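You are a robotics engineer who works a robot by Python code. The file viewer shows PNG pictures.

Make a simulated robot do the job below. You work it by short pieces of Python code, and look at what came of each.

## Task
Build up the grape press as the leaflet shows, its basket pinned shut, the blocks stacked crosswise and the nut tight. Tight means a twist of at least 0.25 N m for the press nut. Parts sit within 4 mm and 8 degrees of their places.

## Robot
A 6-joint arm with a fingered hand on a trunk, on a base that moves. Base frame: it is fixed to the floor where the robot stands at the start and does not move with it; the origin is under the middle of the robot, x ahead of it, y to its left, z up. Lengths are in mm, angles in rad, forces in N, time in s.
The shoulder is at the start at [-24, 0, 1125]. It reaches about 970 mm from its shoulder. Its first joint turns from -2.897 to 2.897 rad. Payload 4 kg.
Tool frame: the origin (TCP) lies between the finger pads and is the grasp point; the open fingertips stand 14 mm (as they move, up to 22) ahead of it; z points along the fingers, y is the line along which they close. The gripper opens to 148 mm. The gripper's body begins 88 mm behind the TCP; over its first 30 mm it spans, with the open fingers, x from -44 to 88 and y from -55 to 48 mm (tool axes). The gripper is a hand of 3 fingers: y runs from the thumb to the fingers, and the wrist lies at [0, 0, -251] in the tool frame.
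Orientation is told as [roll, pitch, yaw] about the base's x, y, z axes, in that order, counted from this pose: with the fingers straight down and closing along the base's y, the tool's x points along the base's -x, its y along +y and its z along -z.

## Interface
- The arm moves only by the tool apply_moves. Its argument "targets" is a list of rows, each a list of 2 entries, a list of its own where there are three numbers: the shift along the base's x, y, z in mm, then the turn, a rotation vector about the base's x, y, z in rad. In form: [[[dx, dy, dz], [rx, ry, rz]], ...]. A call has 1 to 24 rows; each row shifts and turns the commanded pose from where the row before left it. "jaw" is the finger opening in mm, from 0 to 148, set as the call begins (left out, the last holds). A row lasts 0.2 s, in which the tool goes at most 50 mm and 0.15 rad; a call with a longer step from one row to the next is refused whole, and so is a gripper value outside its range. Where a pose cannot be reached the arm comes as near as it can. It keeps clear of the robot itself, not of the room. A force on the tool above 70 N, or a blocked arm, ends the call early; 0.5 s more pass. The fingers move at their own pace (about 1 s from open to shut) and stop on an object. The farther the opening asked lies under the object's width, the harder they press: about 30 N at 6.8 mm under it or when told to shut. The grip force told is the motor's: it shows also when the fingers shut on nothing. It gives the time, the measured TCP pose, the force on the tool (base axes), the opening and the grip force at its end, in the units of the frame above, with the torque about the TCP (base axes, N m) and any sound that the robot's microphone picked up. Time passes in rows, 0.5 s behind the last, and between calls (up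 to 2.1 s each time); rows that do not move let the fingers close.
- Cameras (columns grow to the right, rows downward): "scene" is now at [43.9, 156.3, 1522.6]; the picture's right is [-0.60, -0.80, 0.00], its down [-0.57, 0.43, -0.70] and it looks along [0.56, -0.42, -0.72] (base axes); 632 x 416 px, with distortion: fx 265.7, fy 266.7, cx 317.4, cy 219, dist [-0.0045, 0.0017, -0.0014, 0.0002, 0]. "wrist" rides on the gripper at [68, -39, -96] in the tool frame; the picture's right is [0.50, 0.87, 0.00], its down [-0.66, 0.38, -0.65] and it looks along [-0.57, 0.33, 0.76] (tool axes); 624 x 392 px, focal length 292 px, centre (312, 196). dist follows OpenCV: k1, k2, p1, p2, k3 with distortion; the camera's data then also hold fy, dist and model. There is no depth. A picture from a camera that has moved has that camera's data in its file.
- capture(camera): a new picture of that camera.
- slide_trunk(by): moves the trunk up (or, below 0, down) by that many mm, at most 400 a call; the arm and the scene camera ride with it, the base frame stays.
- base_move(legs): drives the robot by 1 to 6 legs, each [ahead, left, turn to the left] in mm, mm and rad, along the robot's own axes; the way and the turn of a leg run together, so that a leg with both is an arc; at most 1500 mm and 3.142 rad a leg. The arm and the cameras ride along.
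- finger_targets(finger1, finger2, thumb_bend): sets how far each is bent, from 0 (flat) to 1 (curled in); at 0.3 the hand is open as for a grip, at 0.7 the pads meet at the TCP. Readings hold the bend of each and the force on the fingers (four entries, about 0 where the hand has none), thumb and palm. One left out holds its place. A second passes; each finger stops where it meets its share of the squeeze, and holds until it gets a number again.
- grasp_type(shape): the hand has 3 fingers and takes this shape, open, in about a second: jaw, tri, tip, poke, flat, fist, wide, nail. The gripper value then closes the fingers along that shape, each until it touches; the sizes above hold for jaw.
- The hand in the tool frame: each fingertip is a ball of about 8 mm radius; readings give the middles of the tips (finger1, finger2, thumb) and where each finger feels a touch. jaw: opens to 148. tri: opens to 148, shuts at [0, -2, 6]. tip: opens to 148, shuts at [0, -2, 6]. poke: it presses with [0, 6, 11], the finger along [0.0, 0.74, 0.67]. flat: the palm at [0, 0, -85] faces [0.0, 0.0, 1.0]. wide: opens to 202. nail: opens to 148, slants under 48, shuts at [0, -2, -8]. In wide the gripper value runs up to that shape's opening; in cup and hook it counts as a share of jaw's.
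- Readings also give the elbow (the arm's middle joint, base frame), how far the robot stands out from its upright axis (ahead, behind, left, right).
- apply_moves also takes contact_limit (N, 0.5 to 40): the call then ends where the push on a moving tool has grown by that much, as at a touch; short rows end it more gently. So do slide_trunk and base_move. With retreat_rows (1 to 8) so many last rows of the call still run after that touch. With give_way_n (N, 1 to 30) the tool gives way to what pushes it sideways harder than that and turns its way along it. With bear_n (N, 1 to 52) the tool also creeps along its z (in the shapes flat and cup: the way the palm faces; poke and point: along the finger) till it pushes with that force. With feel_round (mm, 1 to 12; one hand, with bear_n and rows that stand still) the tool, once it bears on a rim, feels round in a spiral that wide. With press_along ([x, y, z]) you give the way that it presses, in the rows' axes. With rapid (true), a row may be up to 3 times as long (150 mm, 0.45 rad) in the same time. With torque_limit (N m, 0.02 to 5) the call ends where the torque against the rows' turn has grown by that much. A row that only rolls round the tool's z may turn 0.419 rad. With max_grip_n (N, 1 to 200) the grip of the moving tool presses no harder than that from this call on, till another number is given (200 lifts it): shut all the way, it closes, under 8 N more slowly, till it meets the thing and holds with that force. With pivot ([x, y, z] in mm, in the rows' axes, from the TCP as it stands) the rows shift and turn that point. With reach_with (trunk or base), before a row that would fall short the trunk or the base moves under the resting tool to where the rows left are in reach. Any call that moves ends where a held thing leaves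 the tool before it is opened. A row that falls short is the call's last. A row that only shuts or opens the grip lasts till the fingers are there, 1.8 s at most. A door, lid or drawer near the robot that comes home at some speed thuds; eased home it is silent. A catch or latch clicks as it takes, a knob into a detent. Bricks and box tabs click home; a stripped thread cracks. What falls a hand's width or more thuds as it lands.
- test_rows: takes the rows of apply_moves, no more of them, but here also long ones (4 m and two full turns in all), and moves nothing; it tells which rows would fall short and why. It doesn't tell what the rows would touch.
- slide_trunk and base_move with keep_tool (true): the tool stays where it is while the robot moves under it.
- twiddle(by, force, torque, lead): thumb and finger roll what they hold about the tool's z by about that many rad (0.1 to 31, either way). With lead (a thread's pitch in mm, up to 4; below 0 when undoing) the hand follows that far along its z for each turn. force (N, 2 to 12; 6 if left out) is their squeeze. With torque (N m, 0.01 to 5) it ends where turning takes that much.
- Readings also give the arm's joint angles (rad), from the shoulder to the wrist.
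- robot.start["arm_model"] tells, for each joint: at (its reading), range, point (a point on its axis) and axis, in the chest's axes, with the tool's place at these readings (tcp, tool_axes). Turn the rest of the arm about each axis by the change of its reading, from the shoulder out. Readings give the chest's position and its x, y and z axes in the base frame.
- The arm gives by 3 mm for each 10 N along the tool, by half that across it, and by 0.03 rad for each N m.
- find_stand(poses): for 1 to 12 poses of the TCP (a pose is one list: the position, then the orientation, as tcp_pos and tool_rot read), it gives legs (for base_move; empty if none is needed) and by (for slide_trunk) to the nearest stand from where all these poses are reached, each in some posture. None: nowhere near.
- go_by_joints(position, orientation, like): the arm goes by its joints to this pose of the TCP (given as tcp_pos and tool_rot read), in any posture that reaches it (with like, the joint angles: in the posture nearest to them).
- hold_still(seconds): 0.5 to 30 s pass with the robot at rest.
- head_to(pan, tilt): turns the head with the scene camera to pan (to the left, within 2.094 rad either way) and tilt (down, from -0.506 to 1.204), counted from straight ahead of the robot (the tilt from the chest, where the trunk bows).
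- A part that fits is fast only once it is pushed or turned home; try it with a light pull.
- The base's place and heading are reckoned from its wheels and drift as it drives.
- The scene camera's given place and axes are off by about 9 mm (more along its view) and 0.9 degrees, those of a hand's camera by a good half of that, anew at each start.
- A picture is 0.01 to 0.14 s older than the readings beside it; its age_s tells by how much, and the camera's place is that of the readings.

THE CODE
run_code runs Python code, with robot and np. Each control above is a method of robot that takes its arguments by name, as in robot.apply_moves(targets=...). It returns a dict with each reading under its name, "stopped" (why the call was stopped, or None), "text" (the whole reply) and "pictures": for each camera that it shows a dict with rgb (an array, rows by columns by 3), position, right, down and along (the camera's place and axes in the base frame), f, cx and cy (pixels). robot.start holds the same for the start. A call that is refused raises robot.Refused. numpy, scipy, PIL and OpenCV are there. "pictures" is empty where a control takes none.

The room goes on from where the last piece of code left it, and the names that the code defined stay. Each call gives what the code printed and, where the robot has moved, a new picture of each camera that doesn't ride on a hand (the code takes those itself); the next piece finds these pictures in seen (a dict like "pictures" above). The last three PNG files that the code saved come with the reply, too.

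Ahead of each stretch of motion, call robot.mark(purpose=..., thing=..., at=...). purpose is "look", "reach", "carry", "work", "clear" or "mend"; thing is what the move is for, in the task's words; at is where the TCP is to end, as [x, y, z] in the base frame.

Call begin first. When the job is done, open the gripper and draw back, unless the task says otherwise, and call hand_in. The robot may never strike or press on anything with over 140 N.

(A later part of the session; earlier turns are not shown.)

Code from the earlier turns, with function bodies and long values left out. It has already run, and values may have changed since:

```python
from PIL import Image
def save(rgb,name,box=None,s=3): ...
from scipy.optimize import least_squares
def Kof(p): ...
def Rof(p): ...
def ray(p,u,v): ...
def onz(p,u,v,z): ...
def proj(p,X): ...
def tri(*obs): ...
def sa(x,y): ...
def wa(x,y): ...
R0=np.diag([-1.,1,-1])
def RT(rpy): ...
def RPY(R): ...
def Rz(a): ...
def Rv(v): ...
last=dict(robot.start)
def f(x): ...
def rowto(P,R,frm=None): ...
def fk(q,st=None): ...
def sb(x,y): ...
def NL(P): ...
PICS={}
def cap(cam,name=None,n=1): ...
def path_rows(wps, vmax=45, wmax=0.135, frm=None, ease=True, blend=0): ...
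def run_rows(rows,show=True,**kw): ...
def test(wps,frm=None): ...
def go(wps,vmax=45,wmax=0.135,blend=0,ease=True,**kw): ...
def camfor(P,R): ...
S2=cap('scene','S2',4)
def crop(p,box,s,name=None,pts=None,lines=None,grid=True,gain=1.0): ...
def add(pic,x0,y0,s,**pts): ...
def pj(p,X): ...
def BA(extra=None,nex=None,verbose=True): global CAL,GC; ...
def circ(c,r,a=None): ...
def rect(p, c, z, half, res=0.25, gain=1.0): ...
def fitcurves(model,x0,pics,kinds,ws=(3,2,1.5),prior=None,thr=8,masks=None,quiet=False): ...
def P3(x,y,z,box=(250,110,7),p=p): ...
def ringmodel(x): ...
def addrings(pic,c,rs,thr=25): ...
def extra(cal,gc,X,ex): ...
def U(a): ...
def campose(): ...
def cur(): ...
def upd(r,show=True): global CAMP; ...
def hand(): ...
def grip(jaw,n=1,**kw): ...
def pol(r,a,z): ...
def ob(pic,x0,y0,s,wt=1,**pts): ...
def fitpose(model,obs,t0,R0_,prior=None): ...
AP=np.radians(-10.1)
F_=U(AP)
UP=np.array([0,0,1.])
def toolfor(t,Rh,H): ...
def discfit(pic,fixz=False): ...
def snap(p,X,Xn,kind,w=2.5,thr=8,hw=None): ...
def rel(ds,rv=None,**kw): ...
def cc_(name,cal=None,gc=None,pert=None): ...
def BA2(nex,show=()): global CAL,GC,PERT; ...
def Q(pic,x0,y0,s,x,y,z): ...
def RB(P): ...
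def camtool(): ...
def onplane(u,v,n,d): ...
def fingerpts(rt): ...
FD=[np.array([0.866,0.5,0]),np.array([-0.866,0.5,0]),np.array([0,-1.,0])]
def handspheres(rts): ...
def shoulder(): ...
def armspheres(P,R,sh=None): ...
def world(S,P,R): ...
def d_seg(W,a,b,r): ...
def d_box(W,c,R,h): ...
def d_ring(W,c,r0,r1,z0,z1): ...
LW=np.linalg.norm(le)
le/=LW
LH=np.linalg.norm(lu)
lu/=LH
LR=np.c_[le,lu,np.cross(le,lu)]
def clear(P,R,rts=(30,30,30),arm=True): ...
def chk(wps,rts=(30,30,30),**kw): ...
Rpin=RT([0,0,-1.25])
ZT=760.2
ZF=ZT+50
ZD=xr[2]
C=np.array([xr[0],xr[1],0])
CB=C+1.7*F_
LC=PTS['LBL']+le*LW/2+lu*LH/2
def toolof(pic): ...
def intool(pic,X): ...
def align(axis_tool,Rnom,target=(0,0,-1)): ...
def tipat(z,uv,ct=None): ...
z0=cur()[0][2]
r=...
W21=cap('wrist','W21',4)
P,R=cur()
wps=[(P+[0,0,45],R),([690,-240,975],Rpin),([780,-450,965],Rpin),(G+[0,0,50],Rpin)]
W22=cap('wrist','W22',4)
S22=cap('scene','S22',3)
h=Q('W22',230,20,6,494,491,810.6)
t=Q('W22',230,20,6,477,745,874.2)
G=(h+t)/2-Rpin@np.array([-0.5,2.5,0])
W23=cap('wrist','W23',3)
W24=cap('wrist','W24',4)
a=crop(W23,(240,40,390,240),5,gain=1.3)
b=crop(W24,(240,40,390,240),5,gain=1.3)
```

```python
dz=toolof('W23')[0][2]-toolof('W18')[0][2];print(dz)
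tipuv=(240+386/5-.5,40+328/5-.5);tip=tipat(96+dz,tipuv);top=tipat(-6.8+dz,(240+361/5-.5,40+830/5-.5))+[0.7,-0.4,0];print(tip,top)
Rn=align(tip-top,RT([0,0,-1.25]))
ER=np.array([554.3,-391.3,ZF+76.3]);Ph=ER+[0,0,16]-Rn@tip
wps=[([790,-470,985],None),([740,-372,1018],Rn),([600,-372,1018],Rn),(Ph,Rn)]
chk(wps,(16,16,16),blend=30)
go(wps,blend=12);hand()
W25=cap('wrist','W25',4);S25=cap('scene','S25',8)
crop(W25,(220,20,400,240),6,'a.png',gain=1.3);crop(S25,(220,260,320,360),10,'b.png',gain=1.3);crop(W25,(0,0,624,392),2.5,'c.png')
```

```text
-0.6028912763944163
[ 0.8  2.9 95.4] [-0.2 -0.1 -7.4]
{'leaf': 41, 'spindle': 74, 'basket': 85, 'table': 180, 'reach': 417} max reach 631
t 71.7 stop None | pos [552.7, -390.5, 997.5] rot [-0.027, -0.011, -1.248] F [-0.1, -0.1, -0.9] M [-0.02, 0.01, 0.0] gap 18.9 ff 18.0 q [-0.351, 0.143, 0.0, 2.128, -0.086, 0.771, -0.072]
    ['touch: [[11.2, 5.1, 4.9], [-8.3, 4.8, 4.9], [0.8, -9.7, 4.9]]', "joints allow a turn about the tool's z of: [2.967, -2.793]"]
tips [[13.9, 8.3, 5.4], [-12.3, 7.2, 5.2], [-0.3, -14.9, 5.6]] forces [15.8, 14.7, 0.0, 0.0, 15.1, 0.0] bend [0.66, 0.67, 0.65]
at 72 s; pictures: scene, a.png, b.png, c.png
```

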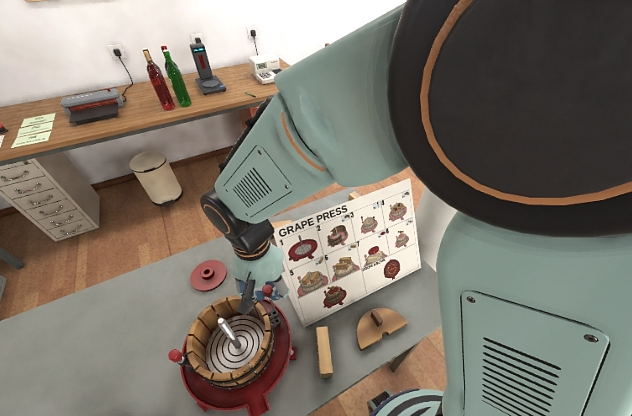

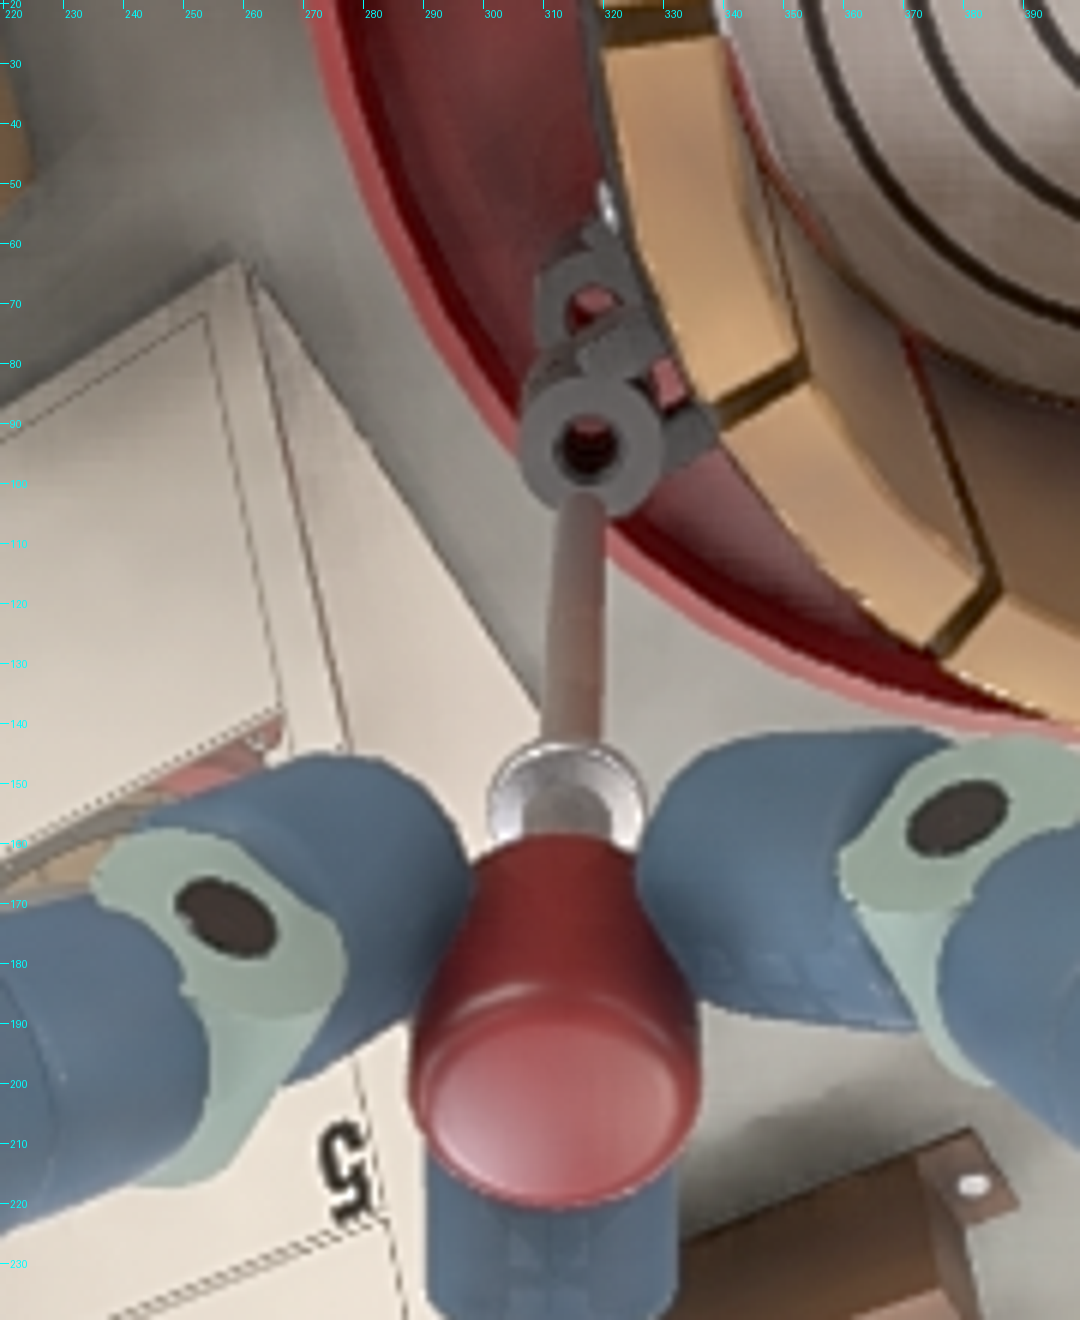

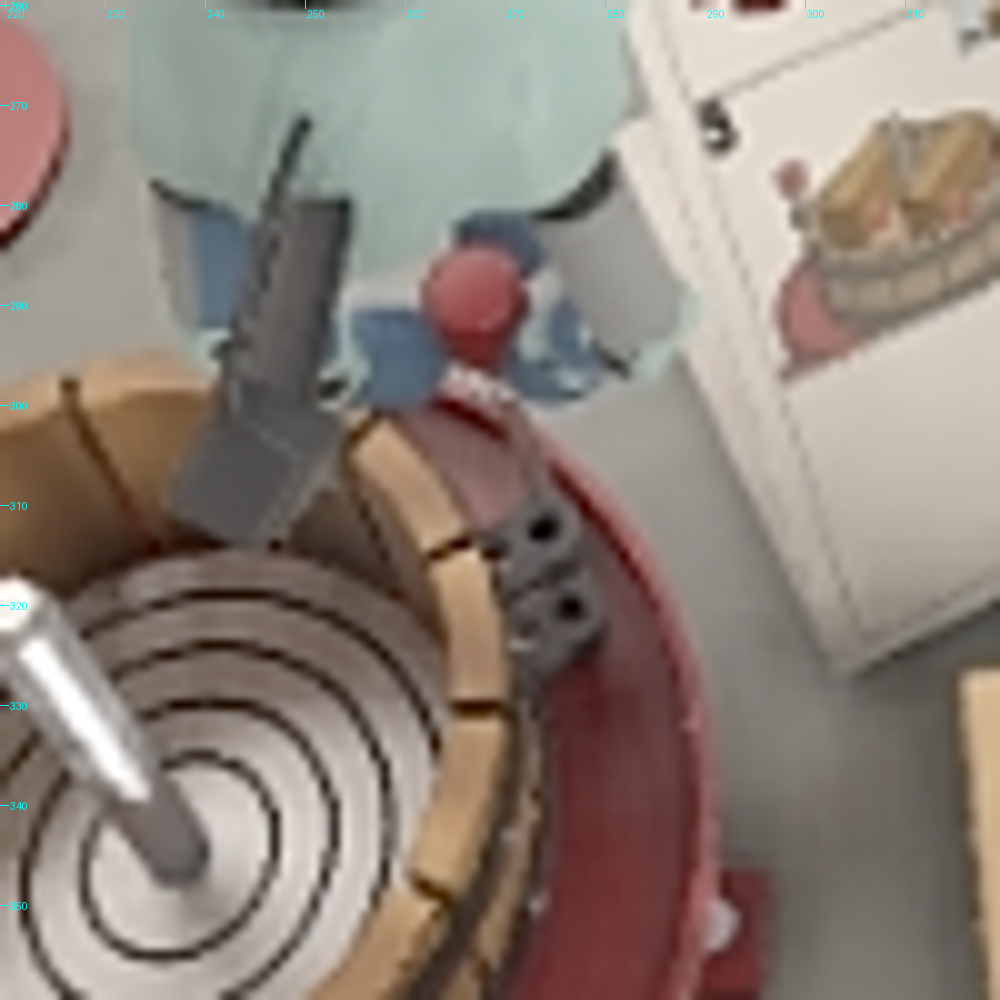

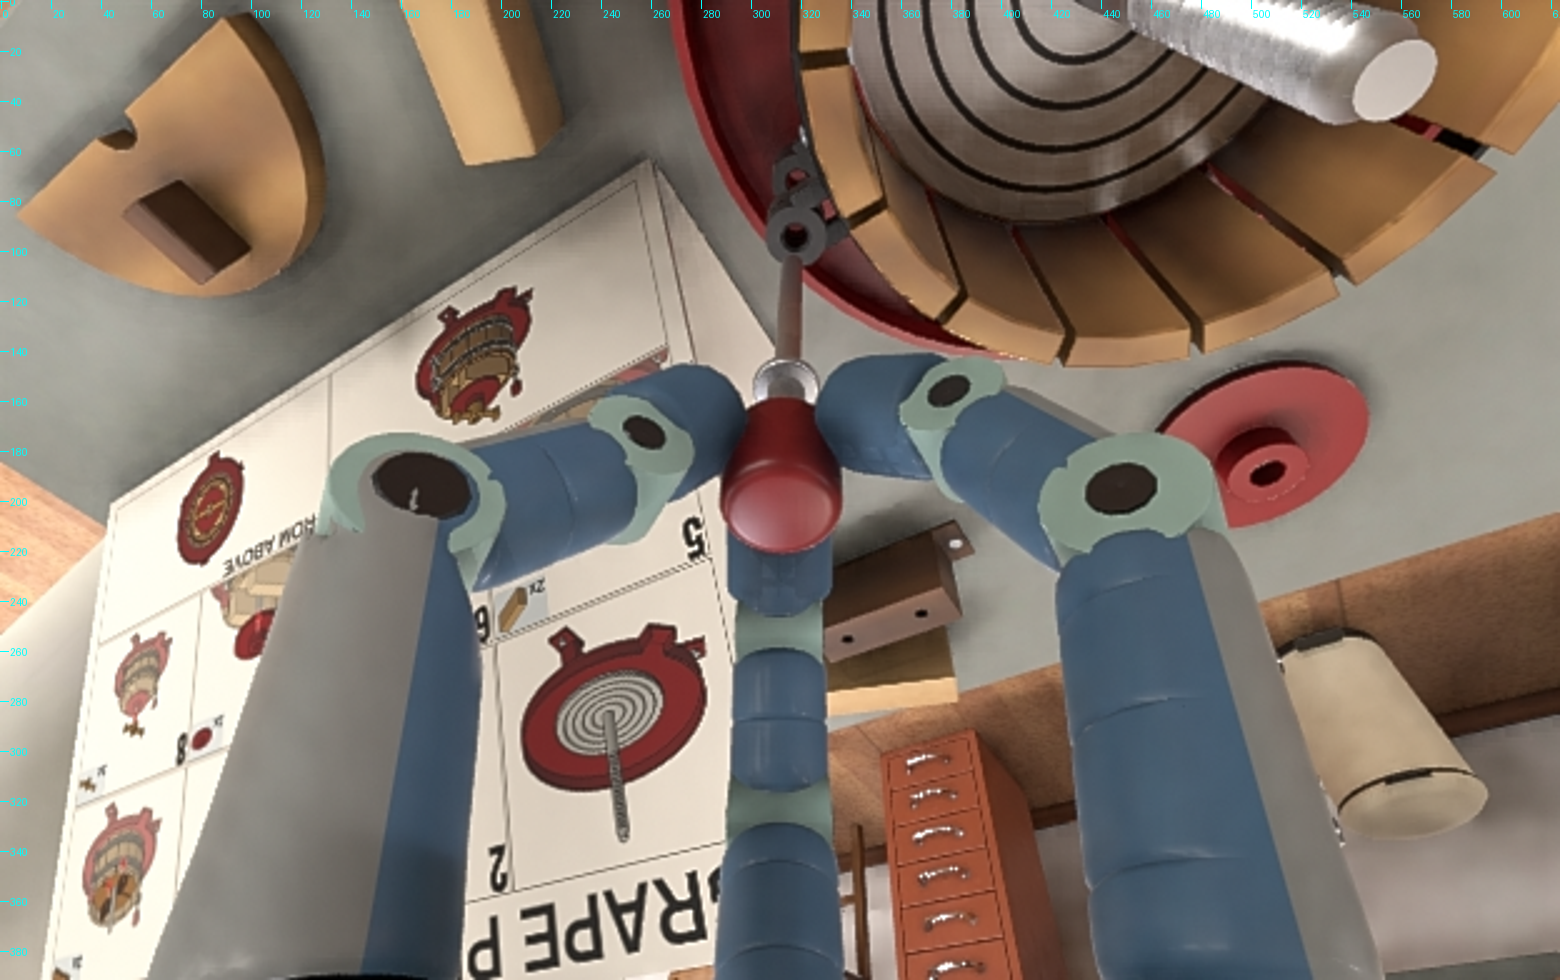

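```python
E=Q('W25',220,20,6,589,447,ZF+76.3);E2=Q('W25',220,20,6,594,312,ZF+26.2);print(E,E2)
P,R=toolof('W25');dd=E-(P+R@tip);print(dd,R@(tip-top)/1.03)
robot.mark(purpose='work',thing='second pin',at=(P+[dd[0],dd[1],dd[2]-64]).tolist())
z0=P[2]
r=rel([[dd[0],dd[1],-5]]+[[0,0,-5]]*13+[[0,0,-3]]*4,contact_limit=3);print(cur()[0][2]-z0)
hand();W26=cap('wrist','W26',4);crop(W26,(220,20,400,240),6,'a.png',gain=1.3);crop(W26,(0,0,624,392),2.5,'c.png')
```

```text
[ 553.4 -389.3  886.5] [ 553.1 -389.1  836.4]
[ -1.1   1.6 -15.4] [  0.4   0.2 -99.9]
t 76.0 stop stopped in row 18: the force on the tool changed by as much as was asked; the commanded pose now lies on the row's line, as far along as the tool got | pos [552.6, -391.1, 919.3] rot [-0.027, -0.011, -1.248] F [-0.6, -0.1, 0.6] M [-0.01, 0.0, -0.01] gap 19.0 ff 17.7 q [-0.346, 0.311, 0.0, 2.18, -0.113, 0.553, -0.044]
    ['touch: [[10.2, 4.9, 5.0], [-7.7, 4.9, 4.8], [1.2, -9.8, 4.6]]', "joints allow a turn about the tool's z of: [2.967, -2.967]", "stopped in row 18: the force on the tool changed by as much as was asked; the commanded pose now lies on the row's line, as far along as the tool got"]
-78.33051119433458
tips [[13.9, 8.3, 5.4], [-12.3, 7.2, 5.2], [-0.3, -14.9, 5.6]] forces [17.3, 15.7, 0.0, 0.1, 16.7, 0.0] bend [0.66, 0.67, 0.65]
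at 76 s; pictures: scene, a.png, c.png
```

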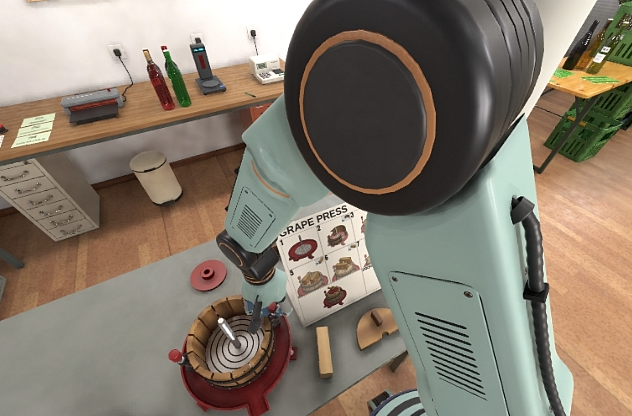

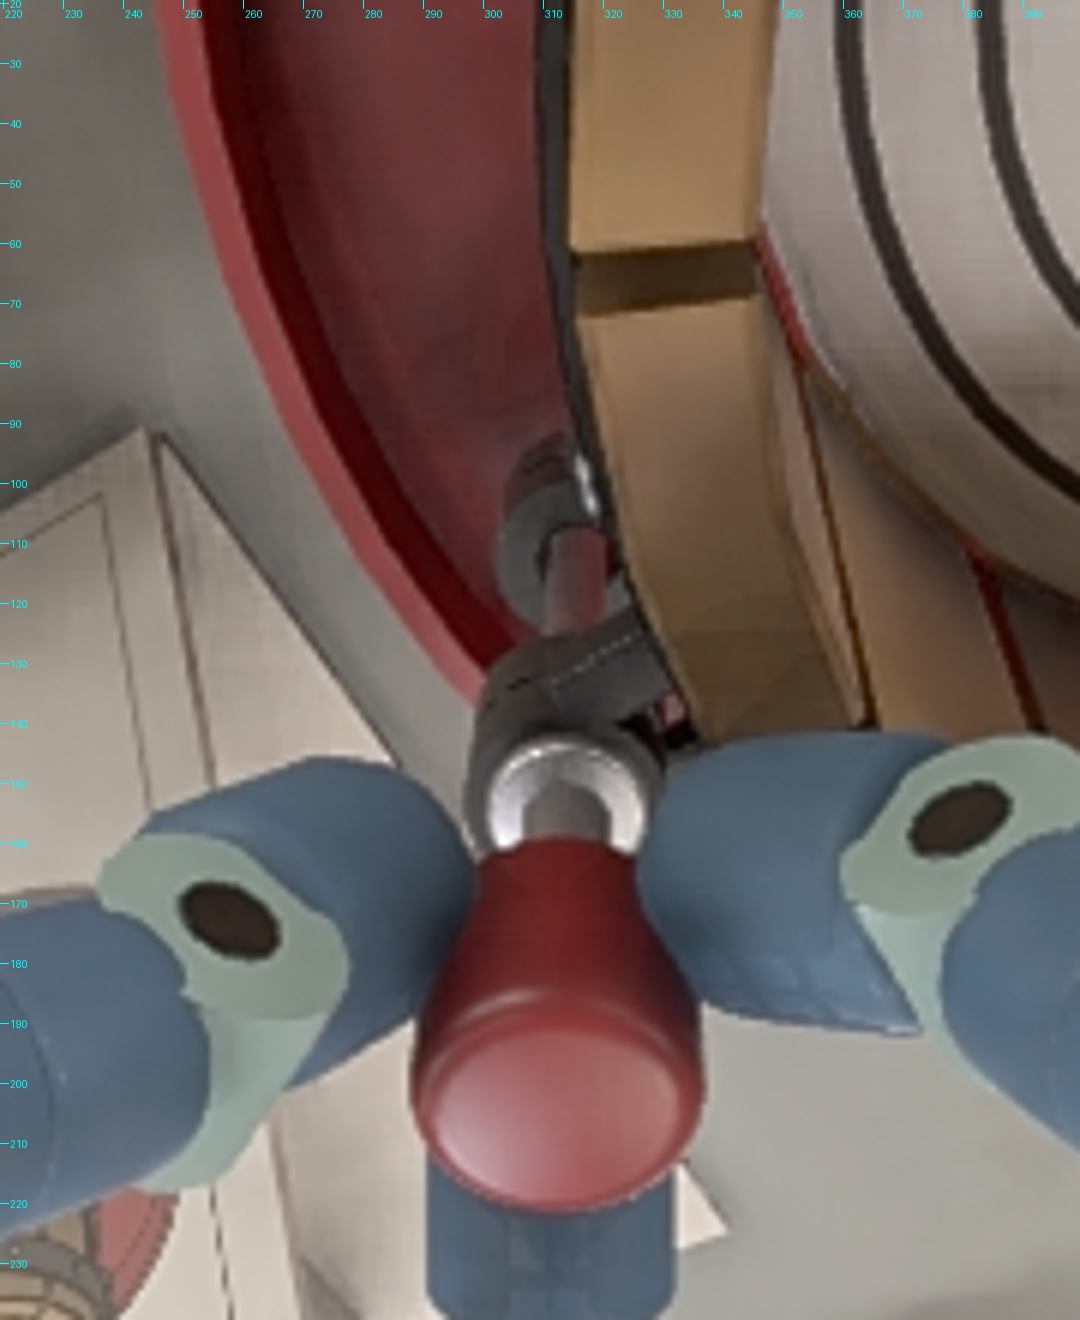

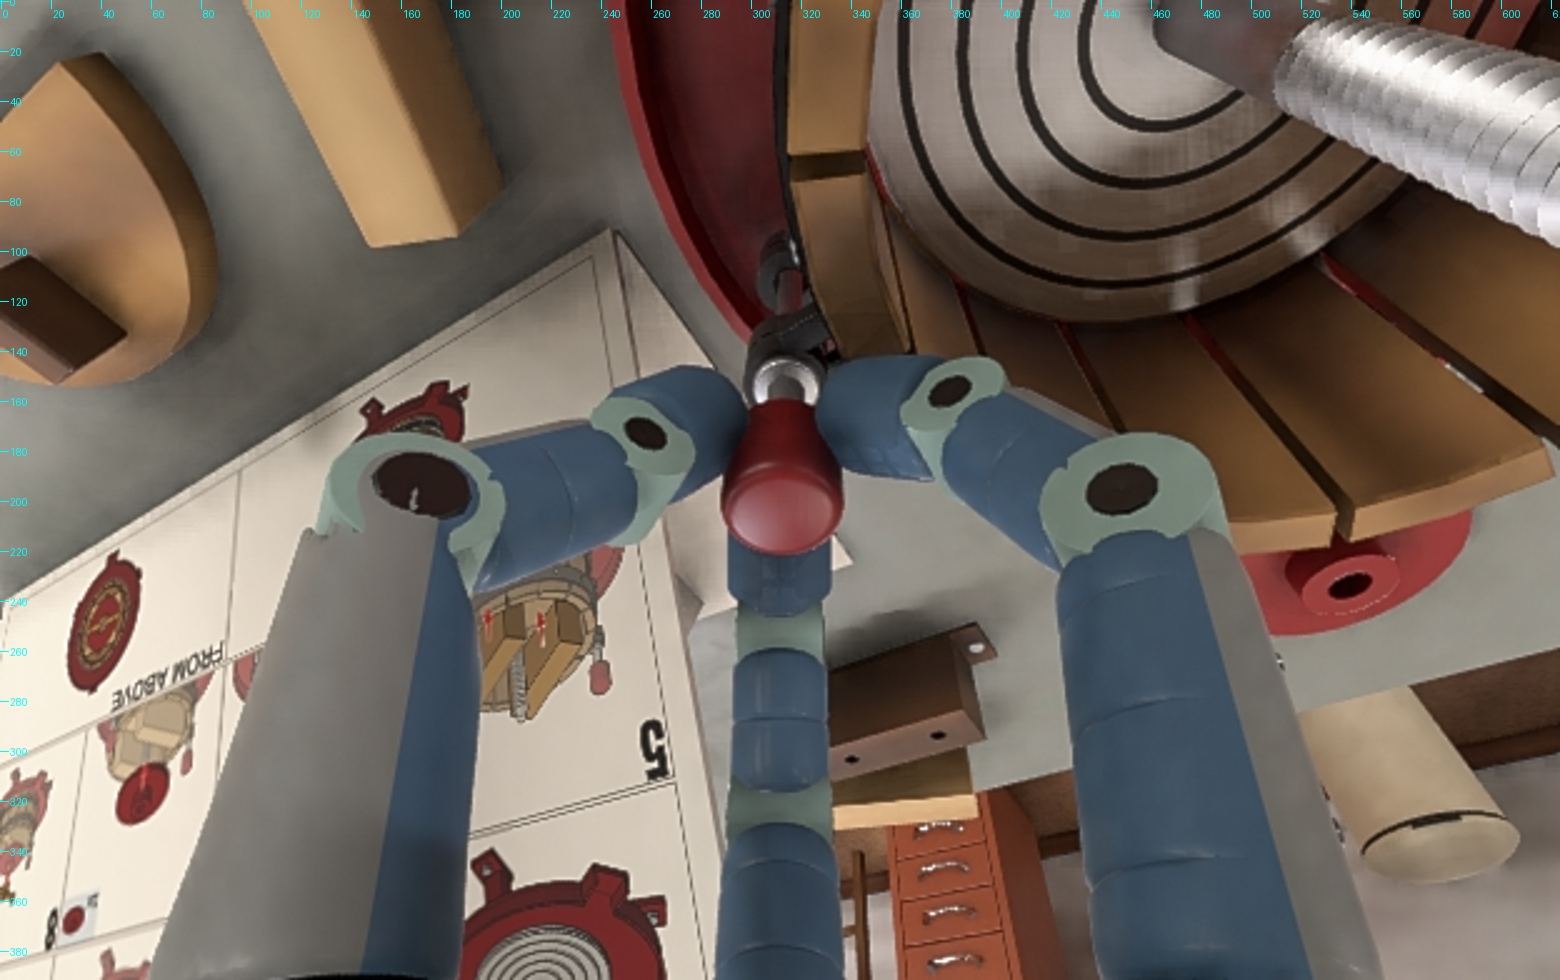

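```python
crop(W25,(0,0,140,130),9,'a.png',gain=1.5)
crop(W26,(0,10,100,165),8,'b.png',gain=1.5)
a=crop(S25,(350,300,415,355),14,gain=1.4);b=crop(S2,(422,260,480,315),14,gain=1.4)
Image.fromarray(np.hstack([np.array(a),np.array(b)])).save('c.png')
```

```text
at 76 s; pictures: a.png, b.png, c.png
```

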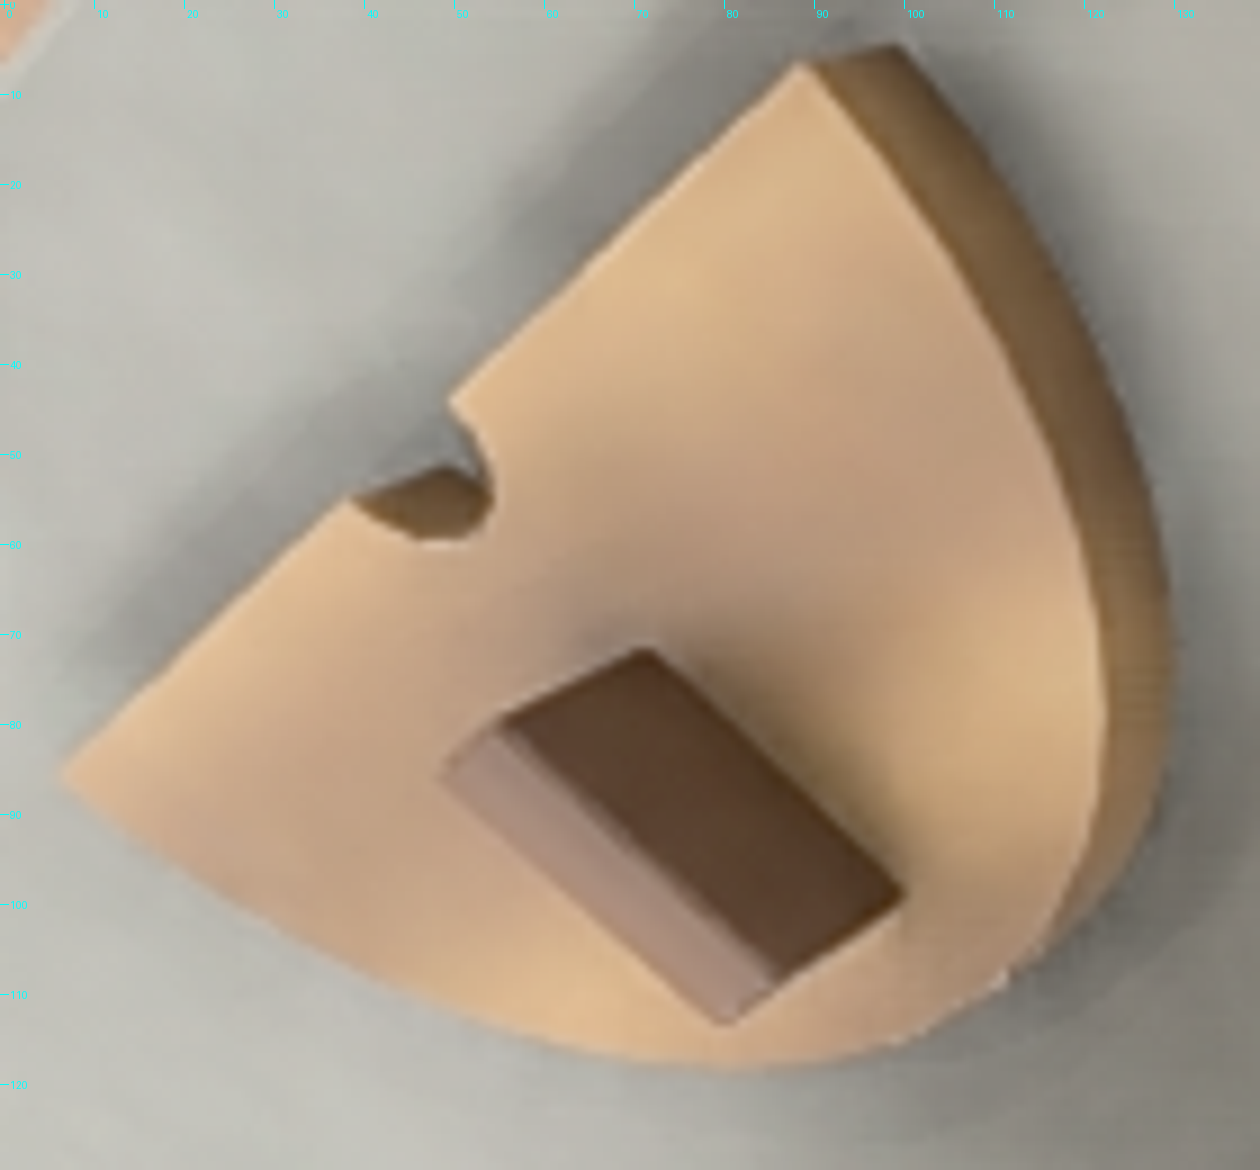

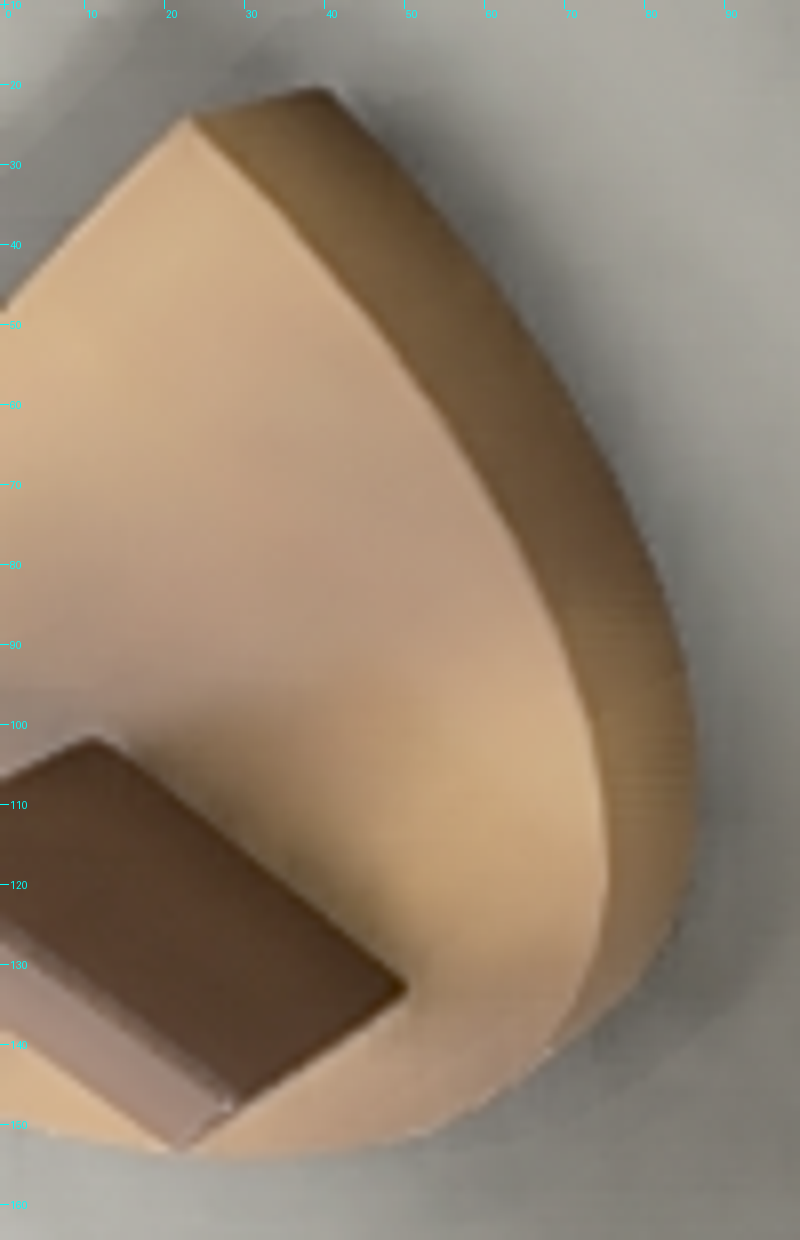

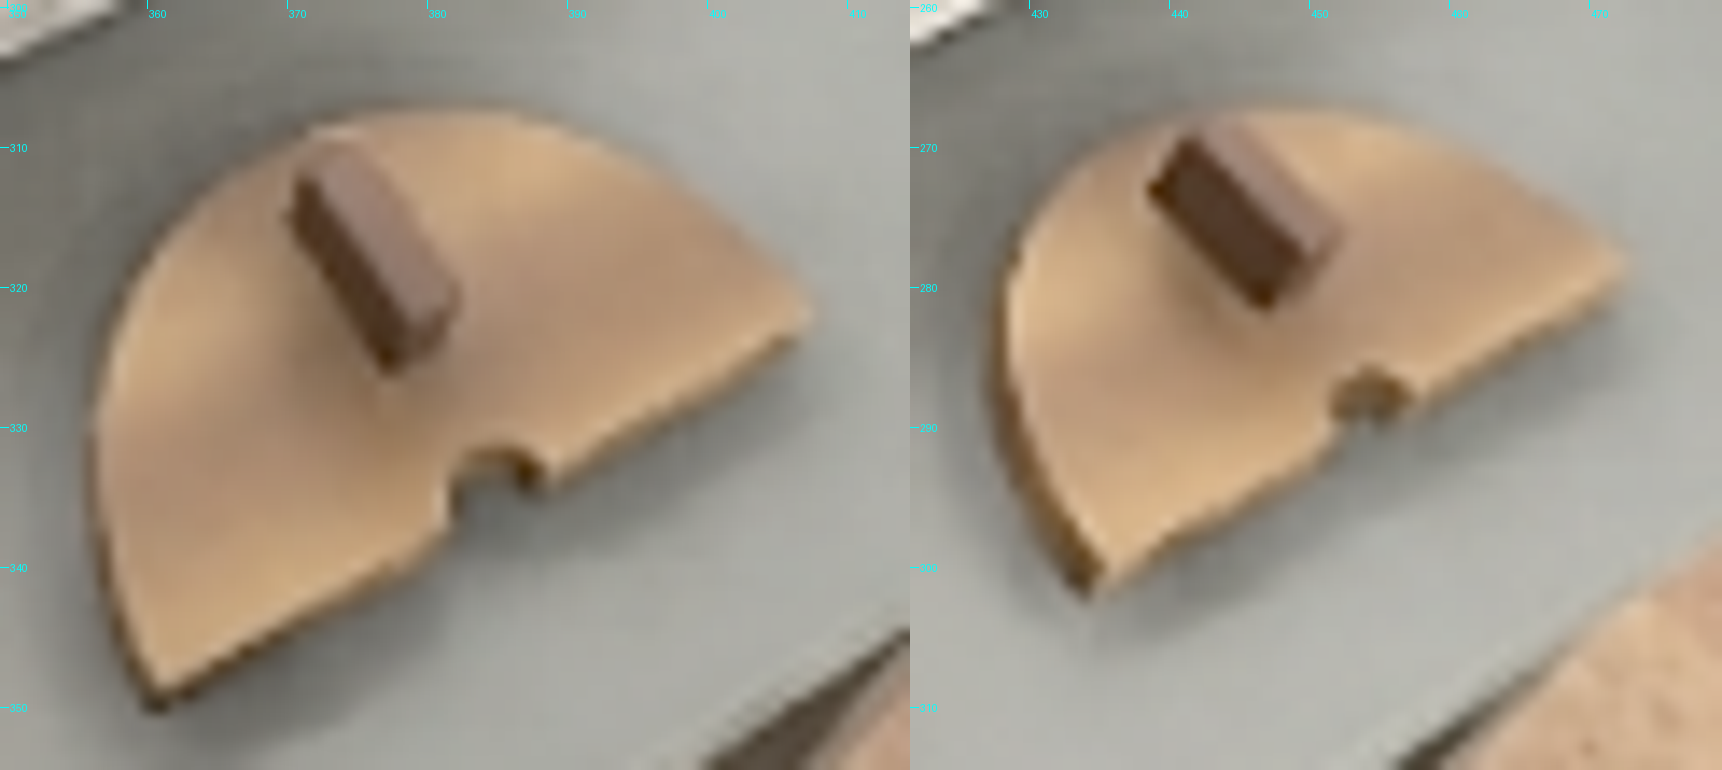

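```python
def bpts(g):
    Rr,T,e,rn,x0,x1,hw,H=g;yc=np.sqrt(Rr**2-e*e);yn=np.sqrt(max(rn**2-e*e,1))
    return {k:np.array(v,float) for k,v in dict(cL=[e,yc,T],cL0=[e,yc,0],cR=[e,-yc,T],cR0=[e,-yc,0],nL=[e,yn,T],nR=[e,-yn,T],bNL=[x0,hw,T],bFL=[x1,hw,T],bNR=[x0,-hw,T],bFR=[x1,-hw,T],tNL=[x0,hw,H],tNR=[x0,-hw,H],tFL=[x1,hw,H],tFR=[x1,-hw,H]).items()}
oA=ob('W25',0,0,9,cL=(803,63),cL0=(897,44),cR=(60,773),nL=(448,402),nR=(347,497),bNL=(647,647),bFL=(906,891),tNL=(497,722),tNR=(440,775),tFR=(726,1027),tFL=(783,983))+ob('W26',0,10,8,cL=(188,117),cL0=(326,88),bNL=(95,736),bFL=(409,990),tFL=(238,1107),tFR=(181,1152))+ob('S25',350,300,14,wt=0.6,cL=(163,685),cR=(815,318),bNL=(390,375))+ob('S2',422,260,14,wt=0.6,cL=(200,585),cR=(722,262),bNL=(357,310))
arcs=ob('W25',0,0,9,a=(1105,700),b=(1000,985),c=(750,1069),d=(400,985),e=(1040,430))+ob('W26',0,10,8,a=(608,850),b=(400,1143));notch=ob('W25',0,0,9,a=(494,495),b=(440,541))
def f(x):
    t=np.array([x[0],x[1],x[2]]);R=Rz(x[3]);m_=bpts(x[4:]);r=[(pj(cc_(o[0]),R@m_[o[1]]+t)[0]-o[2:4])*o[4] for o in oA]
    for o in arcs: r.append([np.linalg.norm((onz(cc_(o[0]),o[2],o[3],x[2]+x[5])-t)[:2])-x[4]])
    for o in notch: r.append([np.linalg.norm((onz(cc_(o[0]),o[2],o[3],x[2]+x[5])-t)[:2])-x[7]])
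    r.append([(x[2]-ZT)/1.0])
    return np.concatenate(r)
s=least_squares(f,[365,-620,ZT,-0.17,77,14,0.5,10,25,65,6,40],loss='soft_l1');print(np.round(s.x,2).tolist(),np.degrees(s.x[3]),np.round(s.fun,1))
BG=s.x[4:];BM=bpts(BG);tA=s.x[:3];aA=s.x[3]
```

```text
code66:3: RuntimeWarning: invalid value encountered in sqrt
  Rr,T,e,rn,x0,x1,hw,H=g;yc=np.sqrt(Rr**2-e*e);yn=np.sqrt(max(rn**2-e*e,1))
[363.64, -599.66, 761.11, -0.21, 75.4, 17.8, -0.16, 9.91, 27.41, 61.95, 5.08, 45.01] -12.166477599740519 [-0.6  0.6  0.  -0.  -0.6  0.1 -0.5  0.3 -0.1 -0.   0.3  0.1  0.2  0.6 -0.9  0.5 -0.3 -0.4 -0.3 -0.2 -0.9  0.3  0.1  0.2  0.7 -0.7  1.3 -0.5  1.1
 -0.8  0.1 -0.3  0.9 -1.1 -0.5  0.1 -0.7 -0.1 -0.5  0.1 -0.4 -0.9 -0.4  0.4 -0.5  0.4  0.3  0.1 -0.2 -0.7  0.6 -0.3  0.6 -0.  -0.4  0.9]
at 76 s; pictures: none, as the robot has not moved
```

```python
from scipy.optimize import minimize, differential_evolution
def handspheres(rts):
    S=[]
    for d,rt in zip(FD,rts):
        f=fingerpts(rt)
        for a,b,n_ in zip(f[:-1],f[1:],(12,8,5)):
            for t in np.linspace(0,1,n_):
                q=np.array(a)*(1-t)+np.array(b)*t;S.append([*(d*q[0]+[0,0,q[1]]),q[2]])
    aa=np.linspace(0,2*np.pi,48,endpoint=False);sx=np.sign(np.cos(aa))*abs(np.cos(aa))**0.7;sy=np.sign(np.sin(aa))*abs(np.sin(aa))**0.7
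    for z in np.arange(-90,-137,-6.):
        for a,b in zip(sx,sy): S.append([41*a,45*b,z,3.5])
    for rr in (0,10,20,30):
        for a in np.linspace(0,2*np.pi,16,endpoint=False): S.append([rr*np.cos(a),rr*np.sin(a),-91,6])
    for z in np.arange(-160,-231,-16.): S.append([0,0,z,45])
    S+= [[0,0,-251,62],[76,-44,-108,22],[58,-33,-118,12],[70,-40,-135,14]]
    return np.array(S)
ZB=ZD+17.8;ZW=ZF+90;ZS=970.
PINS=[np.array([592.6,-179.3,0]),np.array([553.3,-390,0])]
def pressclear(W):
    return dict(spindle=min(d_seg(W,C+ZD*UP,C+(ZS-16)*UP,8.2).min(),d_seg(W,C+ZD*UP,C+(ZS-5)*UP,6).min()),basket=d_ring(W,CB,80,94,ZF,ZW).min(),pins=min(d_seg(W,p+890*UP,p+917*UP,11).min() for p in PINS))
PF=Rz(AP)
def boardpose(x,side,flip):
    # x: yaw dev, tilt about radial, tilt about lateral, grip place along the handle
    Rb=Rz(AP+(0 if side>0 else np.pi))
    R=Rb@Rv([x[1],0,0])@Rv([0,x[2],0])@Rz(x[0]+(np.pi if flip else 0))@R0
    return Rb,R
def boardP(x,side,flip,h,depth=6.5,yoff=-5.0):
    Rb,R=boardpose(x,side,flip)
    g=C+Rb@np.array([x[3],0,0])+(ZD+45-depth+h)*UP
    return g-R@np.array([0,yoff,5.3]),R
HSo=handspheres((15,15,20))
def mindrop(x,side,flip,m=2.5):
    for h in np.arange(0,60,1.):
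        P,R=boardP(x,side,flip,h);c=pressclear(world(HSo,P,R))
        if min(c.values())>=m: return h,c
    return 60,c
for flip in (0,1):
  for lim in (0.12,0.3):
    def cost(x):
        h,c=mindrop(x,1,flip);return h-0.2*min(min(c.values()),4)+3*(x[0]**2+x[1]**2+x[2]**2)
    s=differential_evolution(cost,[(-lim,lim),(-lim,lim),(-0.5,0.5),(34,55)],popsize=8,maxiter=14,seed=1,polish=False)
    print(flip,lim,np.round(np.degrees(s.x[:3]),1),round(s.x[3],1),mindrop(s.x,1,flip))
```

```text
0 0.12 [-3.8  1.3  3. ] 34.3 (np.float64(24.0), {'spindle': np.float64(3.0654860965725135), 'basket': np.float64(3.0172036710177323), 'pins': np.float64(47.694878565854125)})
0 0.3 [1.2 4.5 5. ] 34.5 (np.float64(23.0), {'spindle': np.float64(2.740377676021488), 'basket': np.float64(3.0163594979731325), 'pins': np.float64(48.300264256305056)})
1 0.12 [-1.8 -2.4  4.8] 34.0 (np.float64(24.0), {'spindle': np.float64(3.0496643127336682), 'basket': np.float64(3.408304653347317), 'pins': np.float64(48.95733603913479)})
1 0.3 [-3.4  1.6  2.7] 34.1 (np.float64(24.0), {'spindle': np.float64(3.0136723886887626), 'basket': np.float64(3.4569842022371358), 'pins': np.float64(51.85046455334063)})
at 76 s; pictures: none, as the robot has not moved
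```

```python
def clear(P,R,rts=(30,30,30),arm=True):
    W=world(handspheres(rts),np.array(P),R);A,D=armspheres(np.array(P),R)
    if arm: W=np.vstack([W,A])
    return dict(leaf=d_box(W,LC,LR,[LW/2,LH/2,4]).min(),**pressclear(W),table=(W[:,2]-W[:,3]-ZT).min(),reach=D)
RA=RT([0,0,aA]);G=tA+35.5*U(aA)+(45-5.5)*UP-RA@np.array([0,-5,5.3]);G[2]-=0.8;print(G)
P,R=cur()
wps=[(P+[0,0,42],R),([480,-470,945],RT([0,0,-0.8])),(G+[8,0,60],RA)]
chk(wps+[(G,RA)],(27,27,27),blend=30);print(test(wps+[(G,RA)]))
```

```text
[ 399.4 -602.3  805.1]
{'leaf': 43, 'spindle': 36, 'basket': 20, 'pins': 10, 'table': 32, 'reach': 281} max reach 404
would fall short: row 4 (row 4: joint 3, 6 at its end (1 is at the shoulder); short by 20.0 mm and 0.0 rad; another posture of the arm reaches the last pose; with reach_with the robot looks for a place from which the rows are in reach)
at 76 s; pictures: scene
```

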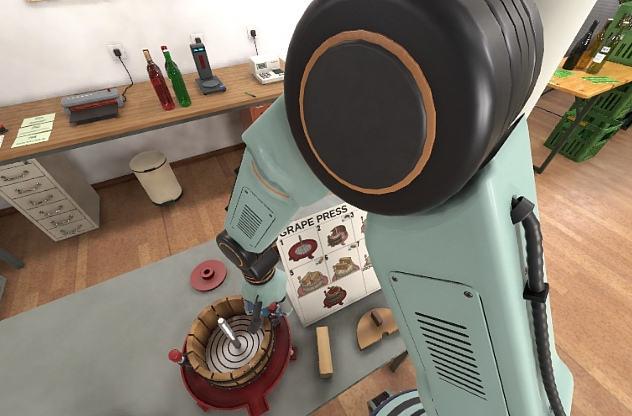

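```python
def armaxis(pic):
    st=PICS[pic]['state'];s2=dict(last);s2['chest position']=st['chest position']
    t,R,pts=fk(st['joint angles'],s2);return pts[3],pts[5],t
ims=[]
for pic,box in [('S25',(180,0,480,320)),('S22',(220,60,420,260))]:
    el,wr,t=armaxis(pic);p=cc_(pic);u=(wr-el)/np.linalg.norm(wr-el);n_=np.cross(u,UP);n_/=np.linalg.norm(n_);v=np.cross(n_,u)
    ls=[pj(p,np.array([el,wr])),pj(p,np.array([wr,t]))]
    for s_ in (0,60,120,180,240):
        c=wr-u*s_;ls.append(pj(p,np.array([c+50*(np.cos(a)*v+np.sin(a)*n_) for a in np.linspace(0,2*np.pi,40)])))
    ims.append(crop(p,box,960/(box[3]-box[1]),lines=ls))
Image.fromarray(np.hstack([np.array(i)[:959] for i in ims])).save('a.png')
cB=np.array([744.7,-753,ZT]);aB=np.radians(-10.3)
RB_=RT([0,0,aB]);GB=cB+35.5*U(aB)+(45-5.5)*UP-RB_@np.array([0,-5,5.3]);print(GB,clear(GB,RB_))
A,D=armspheres(GB,RB_);print(d_box(A,LC,LR,[LW/2,LH/2,4])[:12]+68)
```

```text
[ 780.5 -754.4  805. ] {'leaf': np.float64(32.30040766707896), 'spindle': np.float64(312.3219068329979), 'basket': np.float64(289.295771373876), 'pins': np.float64(265.7513584966396), 'table': np.float64(31.5), 'reach': np.float64(685.9861649181253)}
[218.3 191.4 166.  142.6 122.6 107.7 100.3 101.2 109.6 125.1 145.6 169.2]
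at 76 s; pictures: a.png
```

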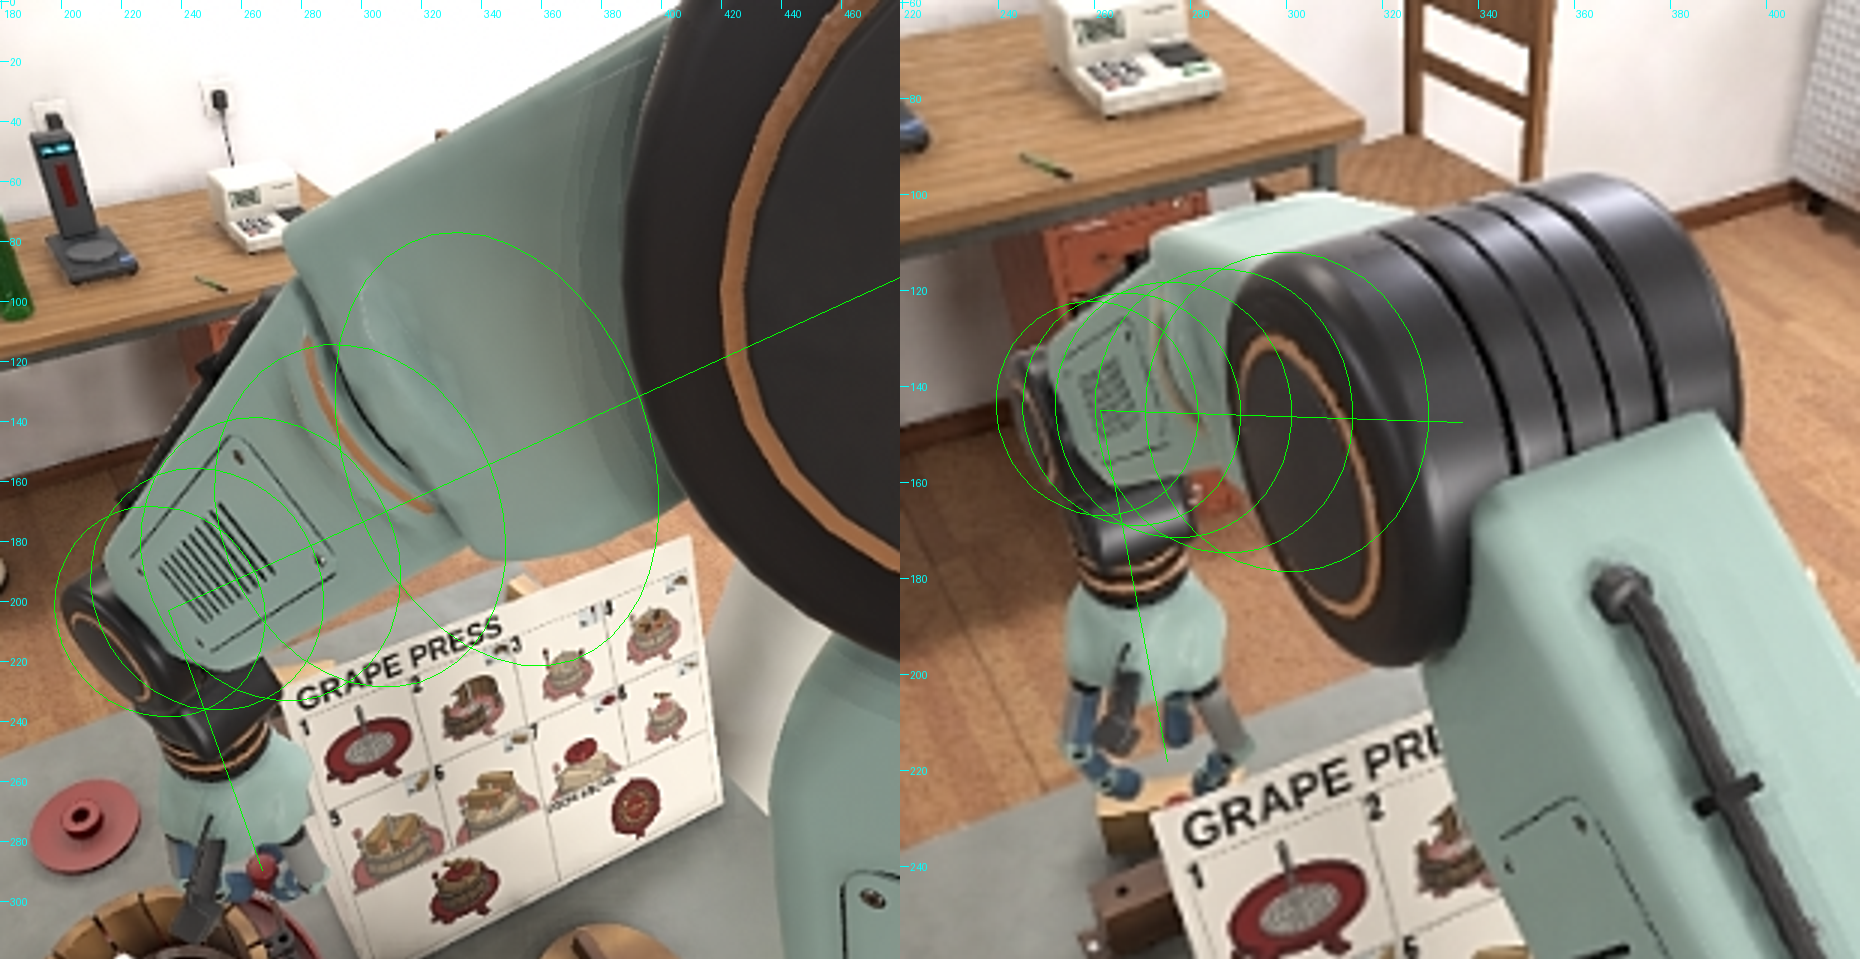

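```python
_arm=armspheres
def armspheres(P,R,sh=None):
    A,D=_arm(P,R,sh);A[:12,3]=50;A[0,3]=62;return A,D
lb=np.cross(le,UP)*-1;lb=lb if lb@F_>0 else -lb
topm=LC+lu*LH/2;backm=LC-lu*LH/2+lb*200;su=topm-backm;SL=np.linalg.norm(su);su/=SL;SR=np.c_[le,su,np.cross(le,su)];SC=(topm+backm)/2
def leafclear(W): return min(d_box(W,LC,LR,[LW/2,LH/2,4]).min(),d_box(W,SC,SR,[LW/2,SL/2,4]).min())
HELD=None
def clear(P,R,rts=(30,30,30),arm=True):
    W=world(handspheres(rts),np.array(P),R);A,D=armspheres(np.array(P),R)
    if arm: W=np.vstack([W,A])
    if HELD is not None: W=np.vstack([W,world(HELD,np.array(P),R)])
    return dict(leaf=leafclear(W),**pressclear(W),table=(W[:,2]-W[:,3]-ZT).min(),reach=D)
P,R=cur()
wps=[(P+[0,0,50],R),([575,-440,1075],RT([0,0,-1.0])),([755,-690,1078],RT([0,0,-0.35])),(GB+[0,0,150],RB_),(GB+[0,0,70],RB_)]
chk(wps+[(GB,RB_)],(27,27,27),blend=36);print(test(wps+[(GB,RB_)]))
robot.mark(purpose='clear',thing='second pin',at=(P+[0,0,50]).tolist())
grip(38,max_grip_n=200)
robot.mark(purpose='reach',thing='half board',at=GB.tolist())
go(wps,blend=12);hand()
W27=cap('wrist','W27',4);S27=cap('scene','S27',3);crop(W27,(0,0,624,392),2.5,'a.png',gain=1.2)
```

```text
{'leaf': 33, 'spindle': 36, 'basket': 20, 'pins': 10, 'table': 32, 'reach': 402} max reach 686
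every row is in reach
t 77.2 stop None | pos [552.6, -391.0, 919.1] rot [-0.027, -0.011, -1.248] F [0.1, -0.9, 0.6] M [0.01, -0.03, 0.0] gap 38.7 ff 0.0 q [-0.346, 0.311, 0.0, 2.18, -0.113, 0.553, -0.042]
    ['mean force: [0.05, -0.09, 0.68]', "joints allow a turn about the tool's z of: [2.967, -2.967]"]
tips [[23.3, 13.3, 4.5], [-23.8, 14.3, 6.1], [-0.3, -27.2, 6.1]] forces [0.1, 0.0, 0.1, 0.0, 0.1, 0.2] bend [0.6, 0.6, 0.6]
t 81.1 stop None | pos [779.8, -753.8, 873.7] rot [-0.002, 0.001, -0.179] F [-0.5, 0.1, -0.9] M [-0.01, 0.01, 0.0] gap 37.3 ff 0.1 q [0.295, 1.018, 0.0, 0.894, 0.042, 1.105, -1.862]
    ["joints allow a turn about the tool's z of: [4.887, -1.047]"]
tips [[22.9, 13.2, 5.9], [-23.8, 14.3, 6.1], [-0.3, -27.2, 6.1]] forces [0.1, 0.0, 0.1, 0.0, 0.0, 0.1] bend [0.6, 0.6, 0.6]
at 81 s; pictures: scene, a.png
```

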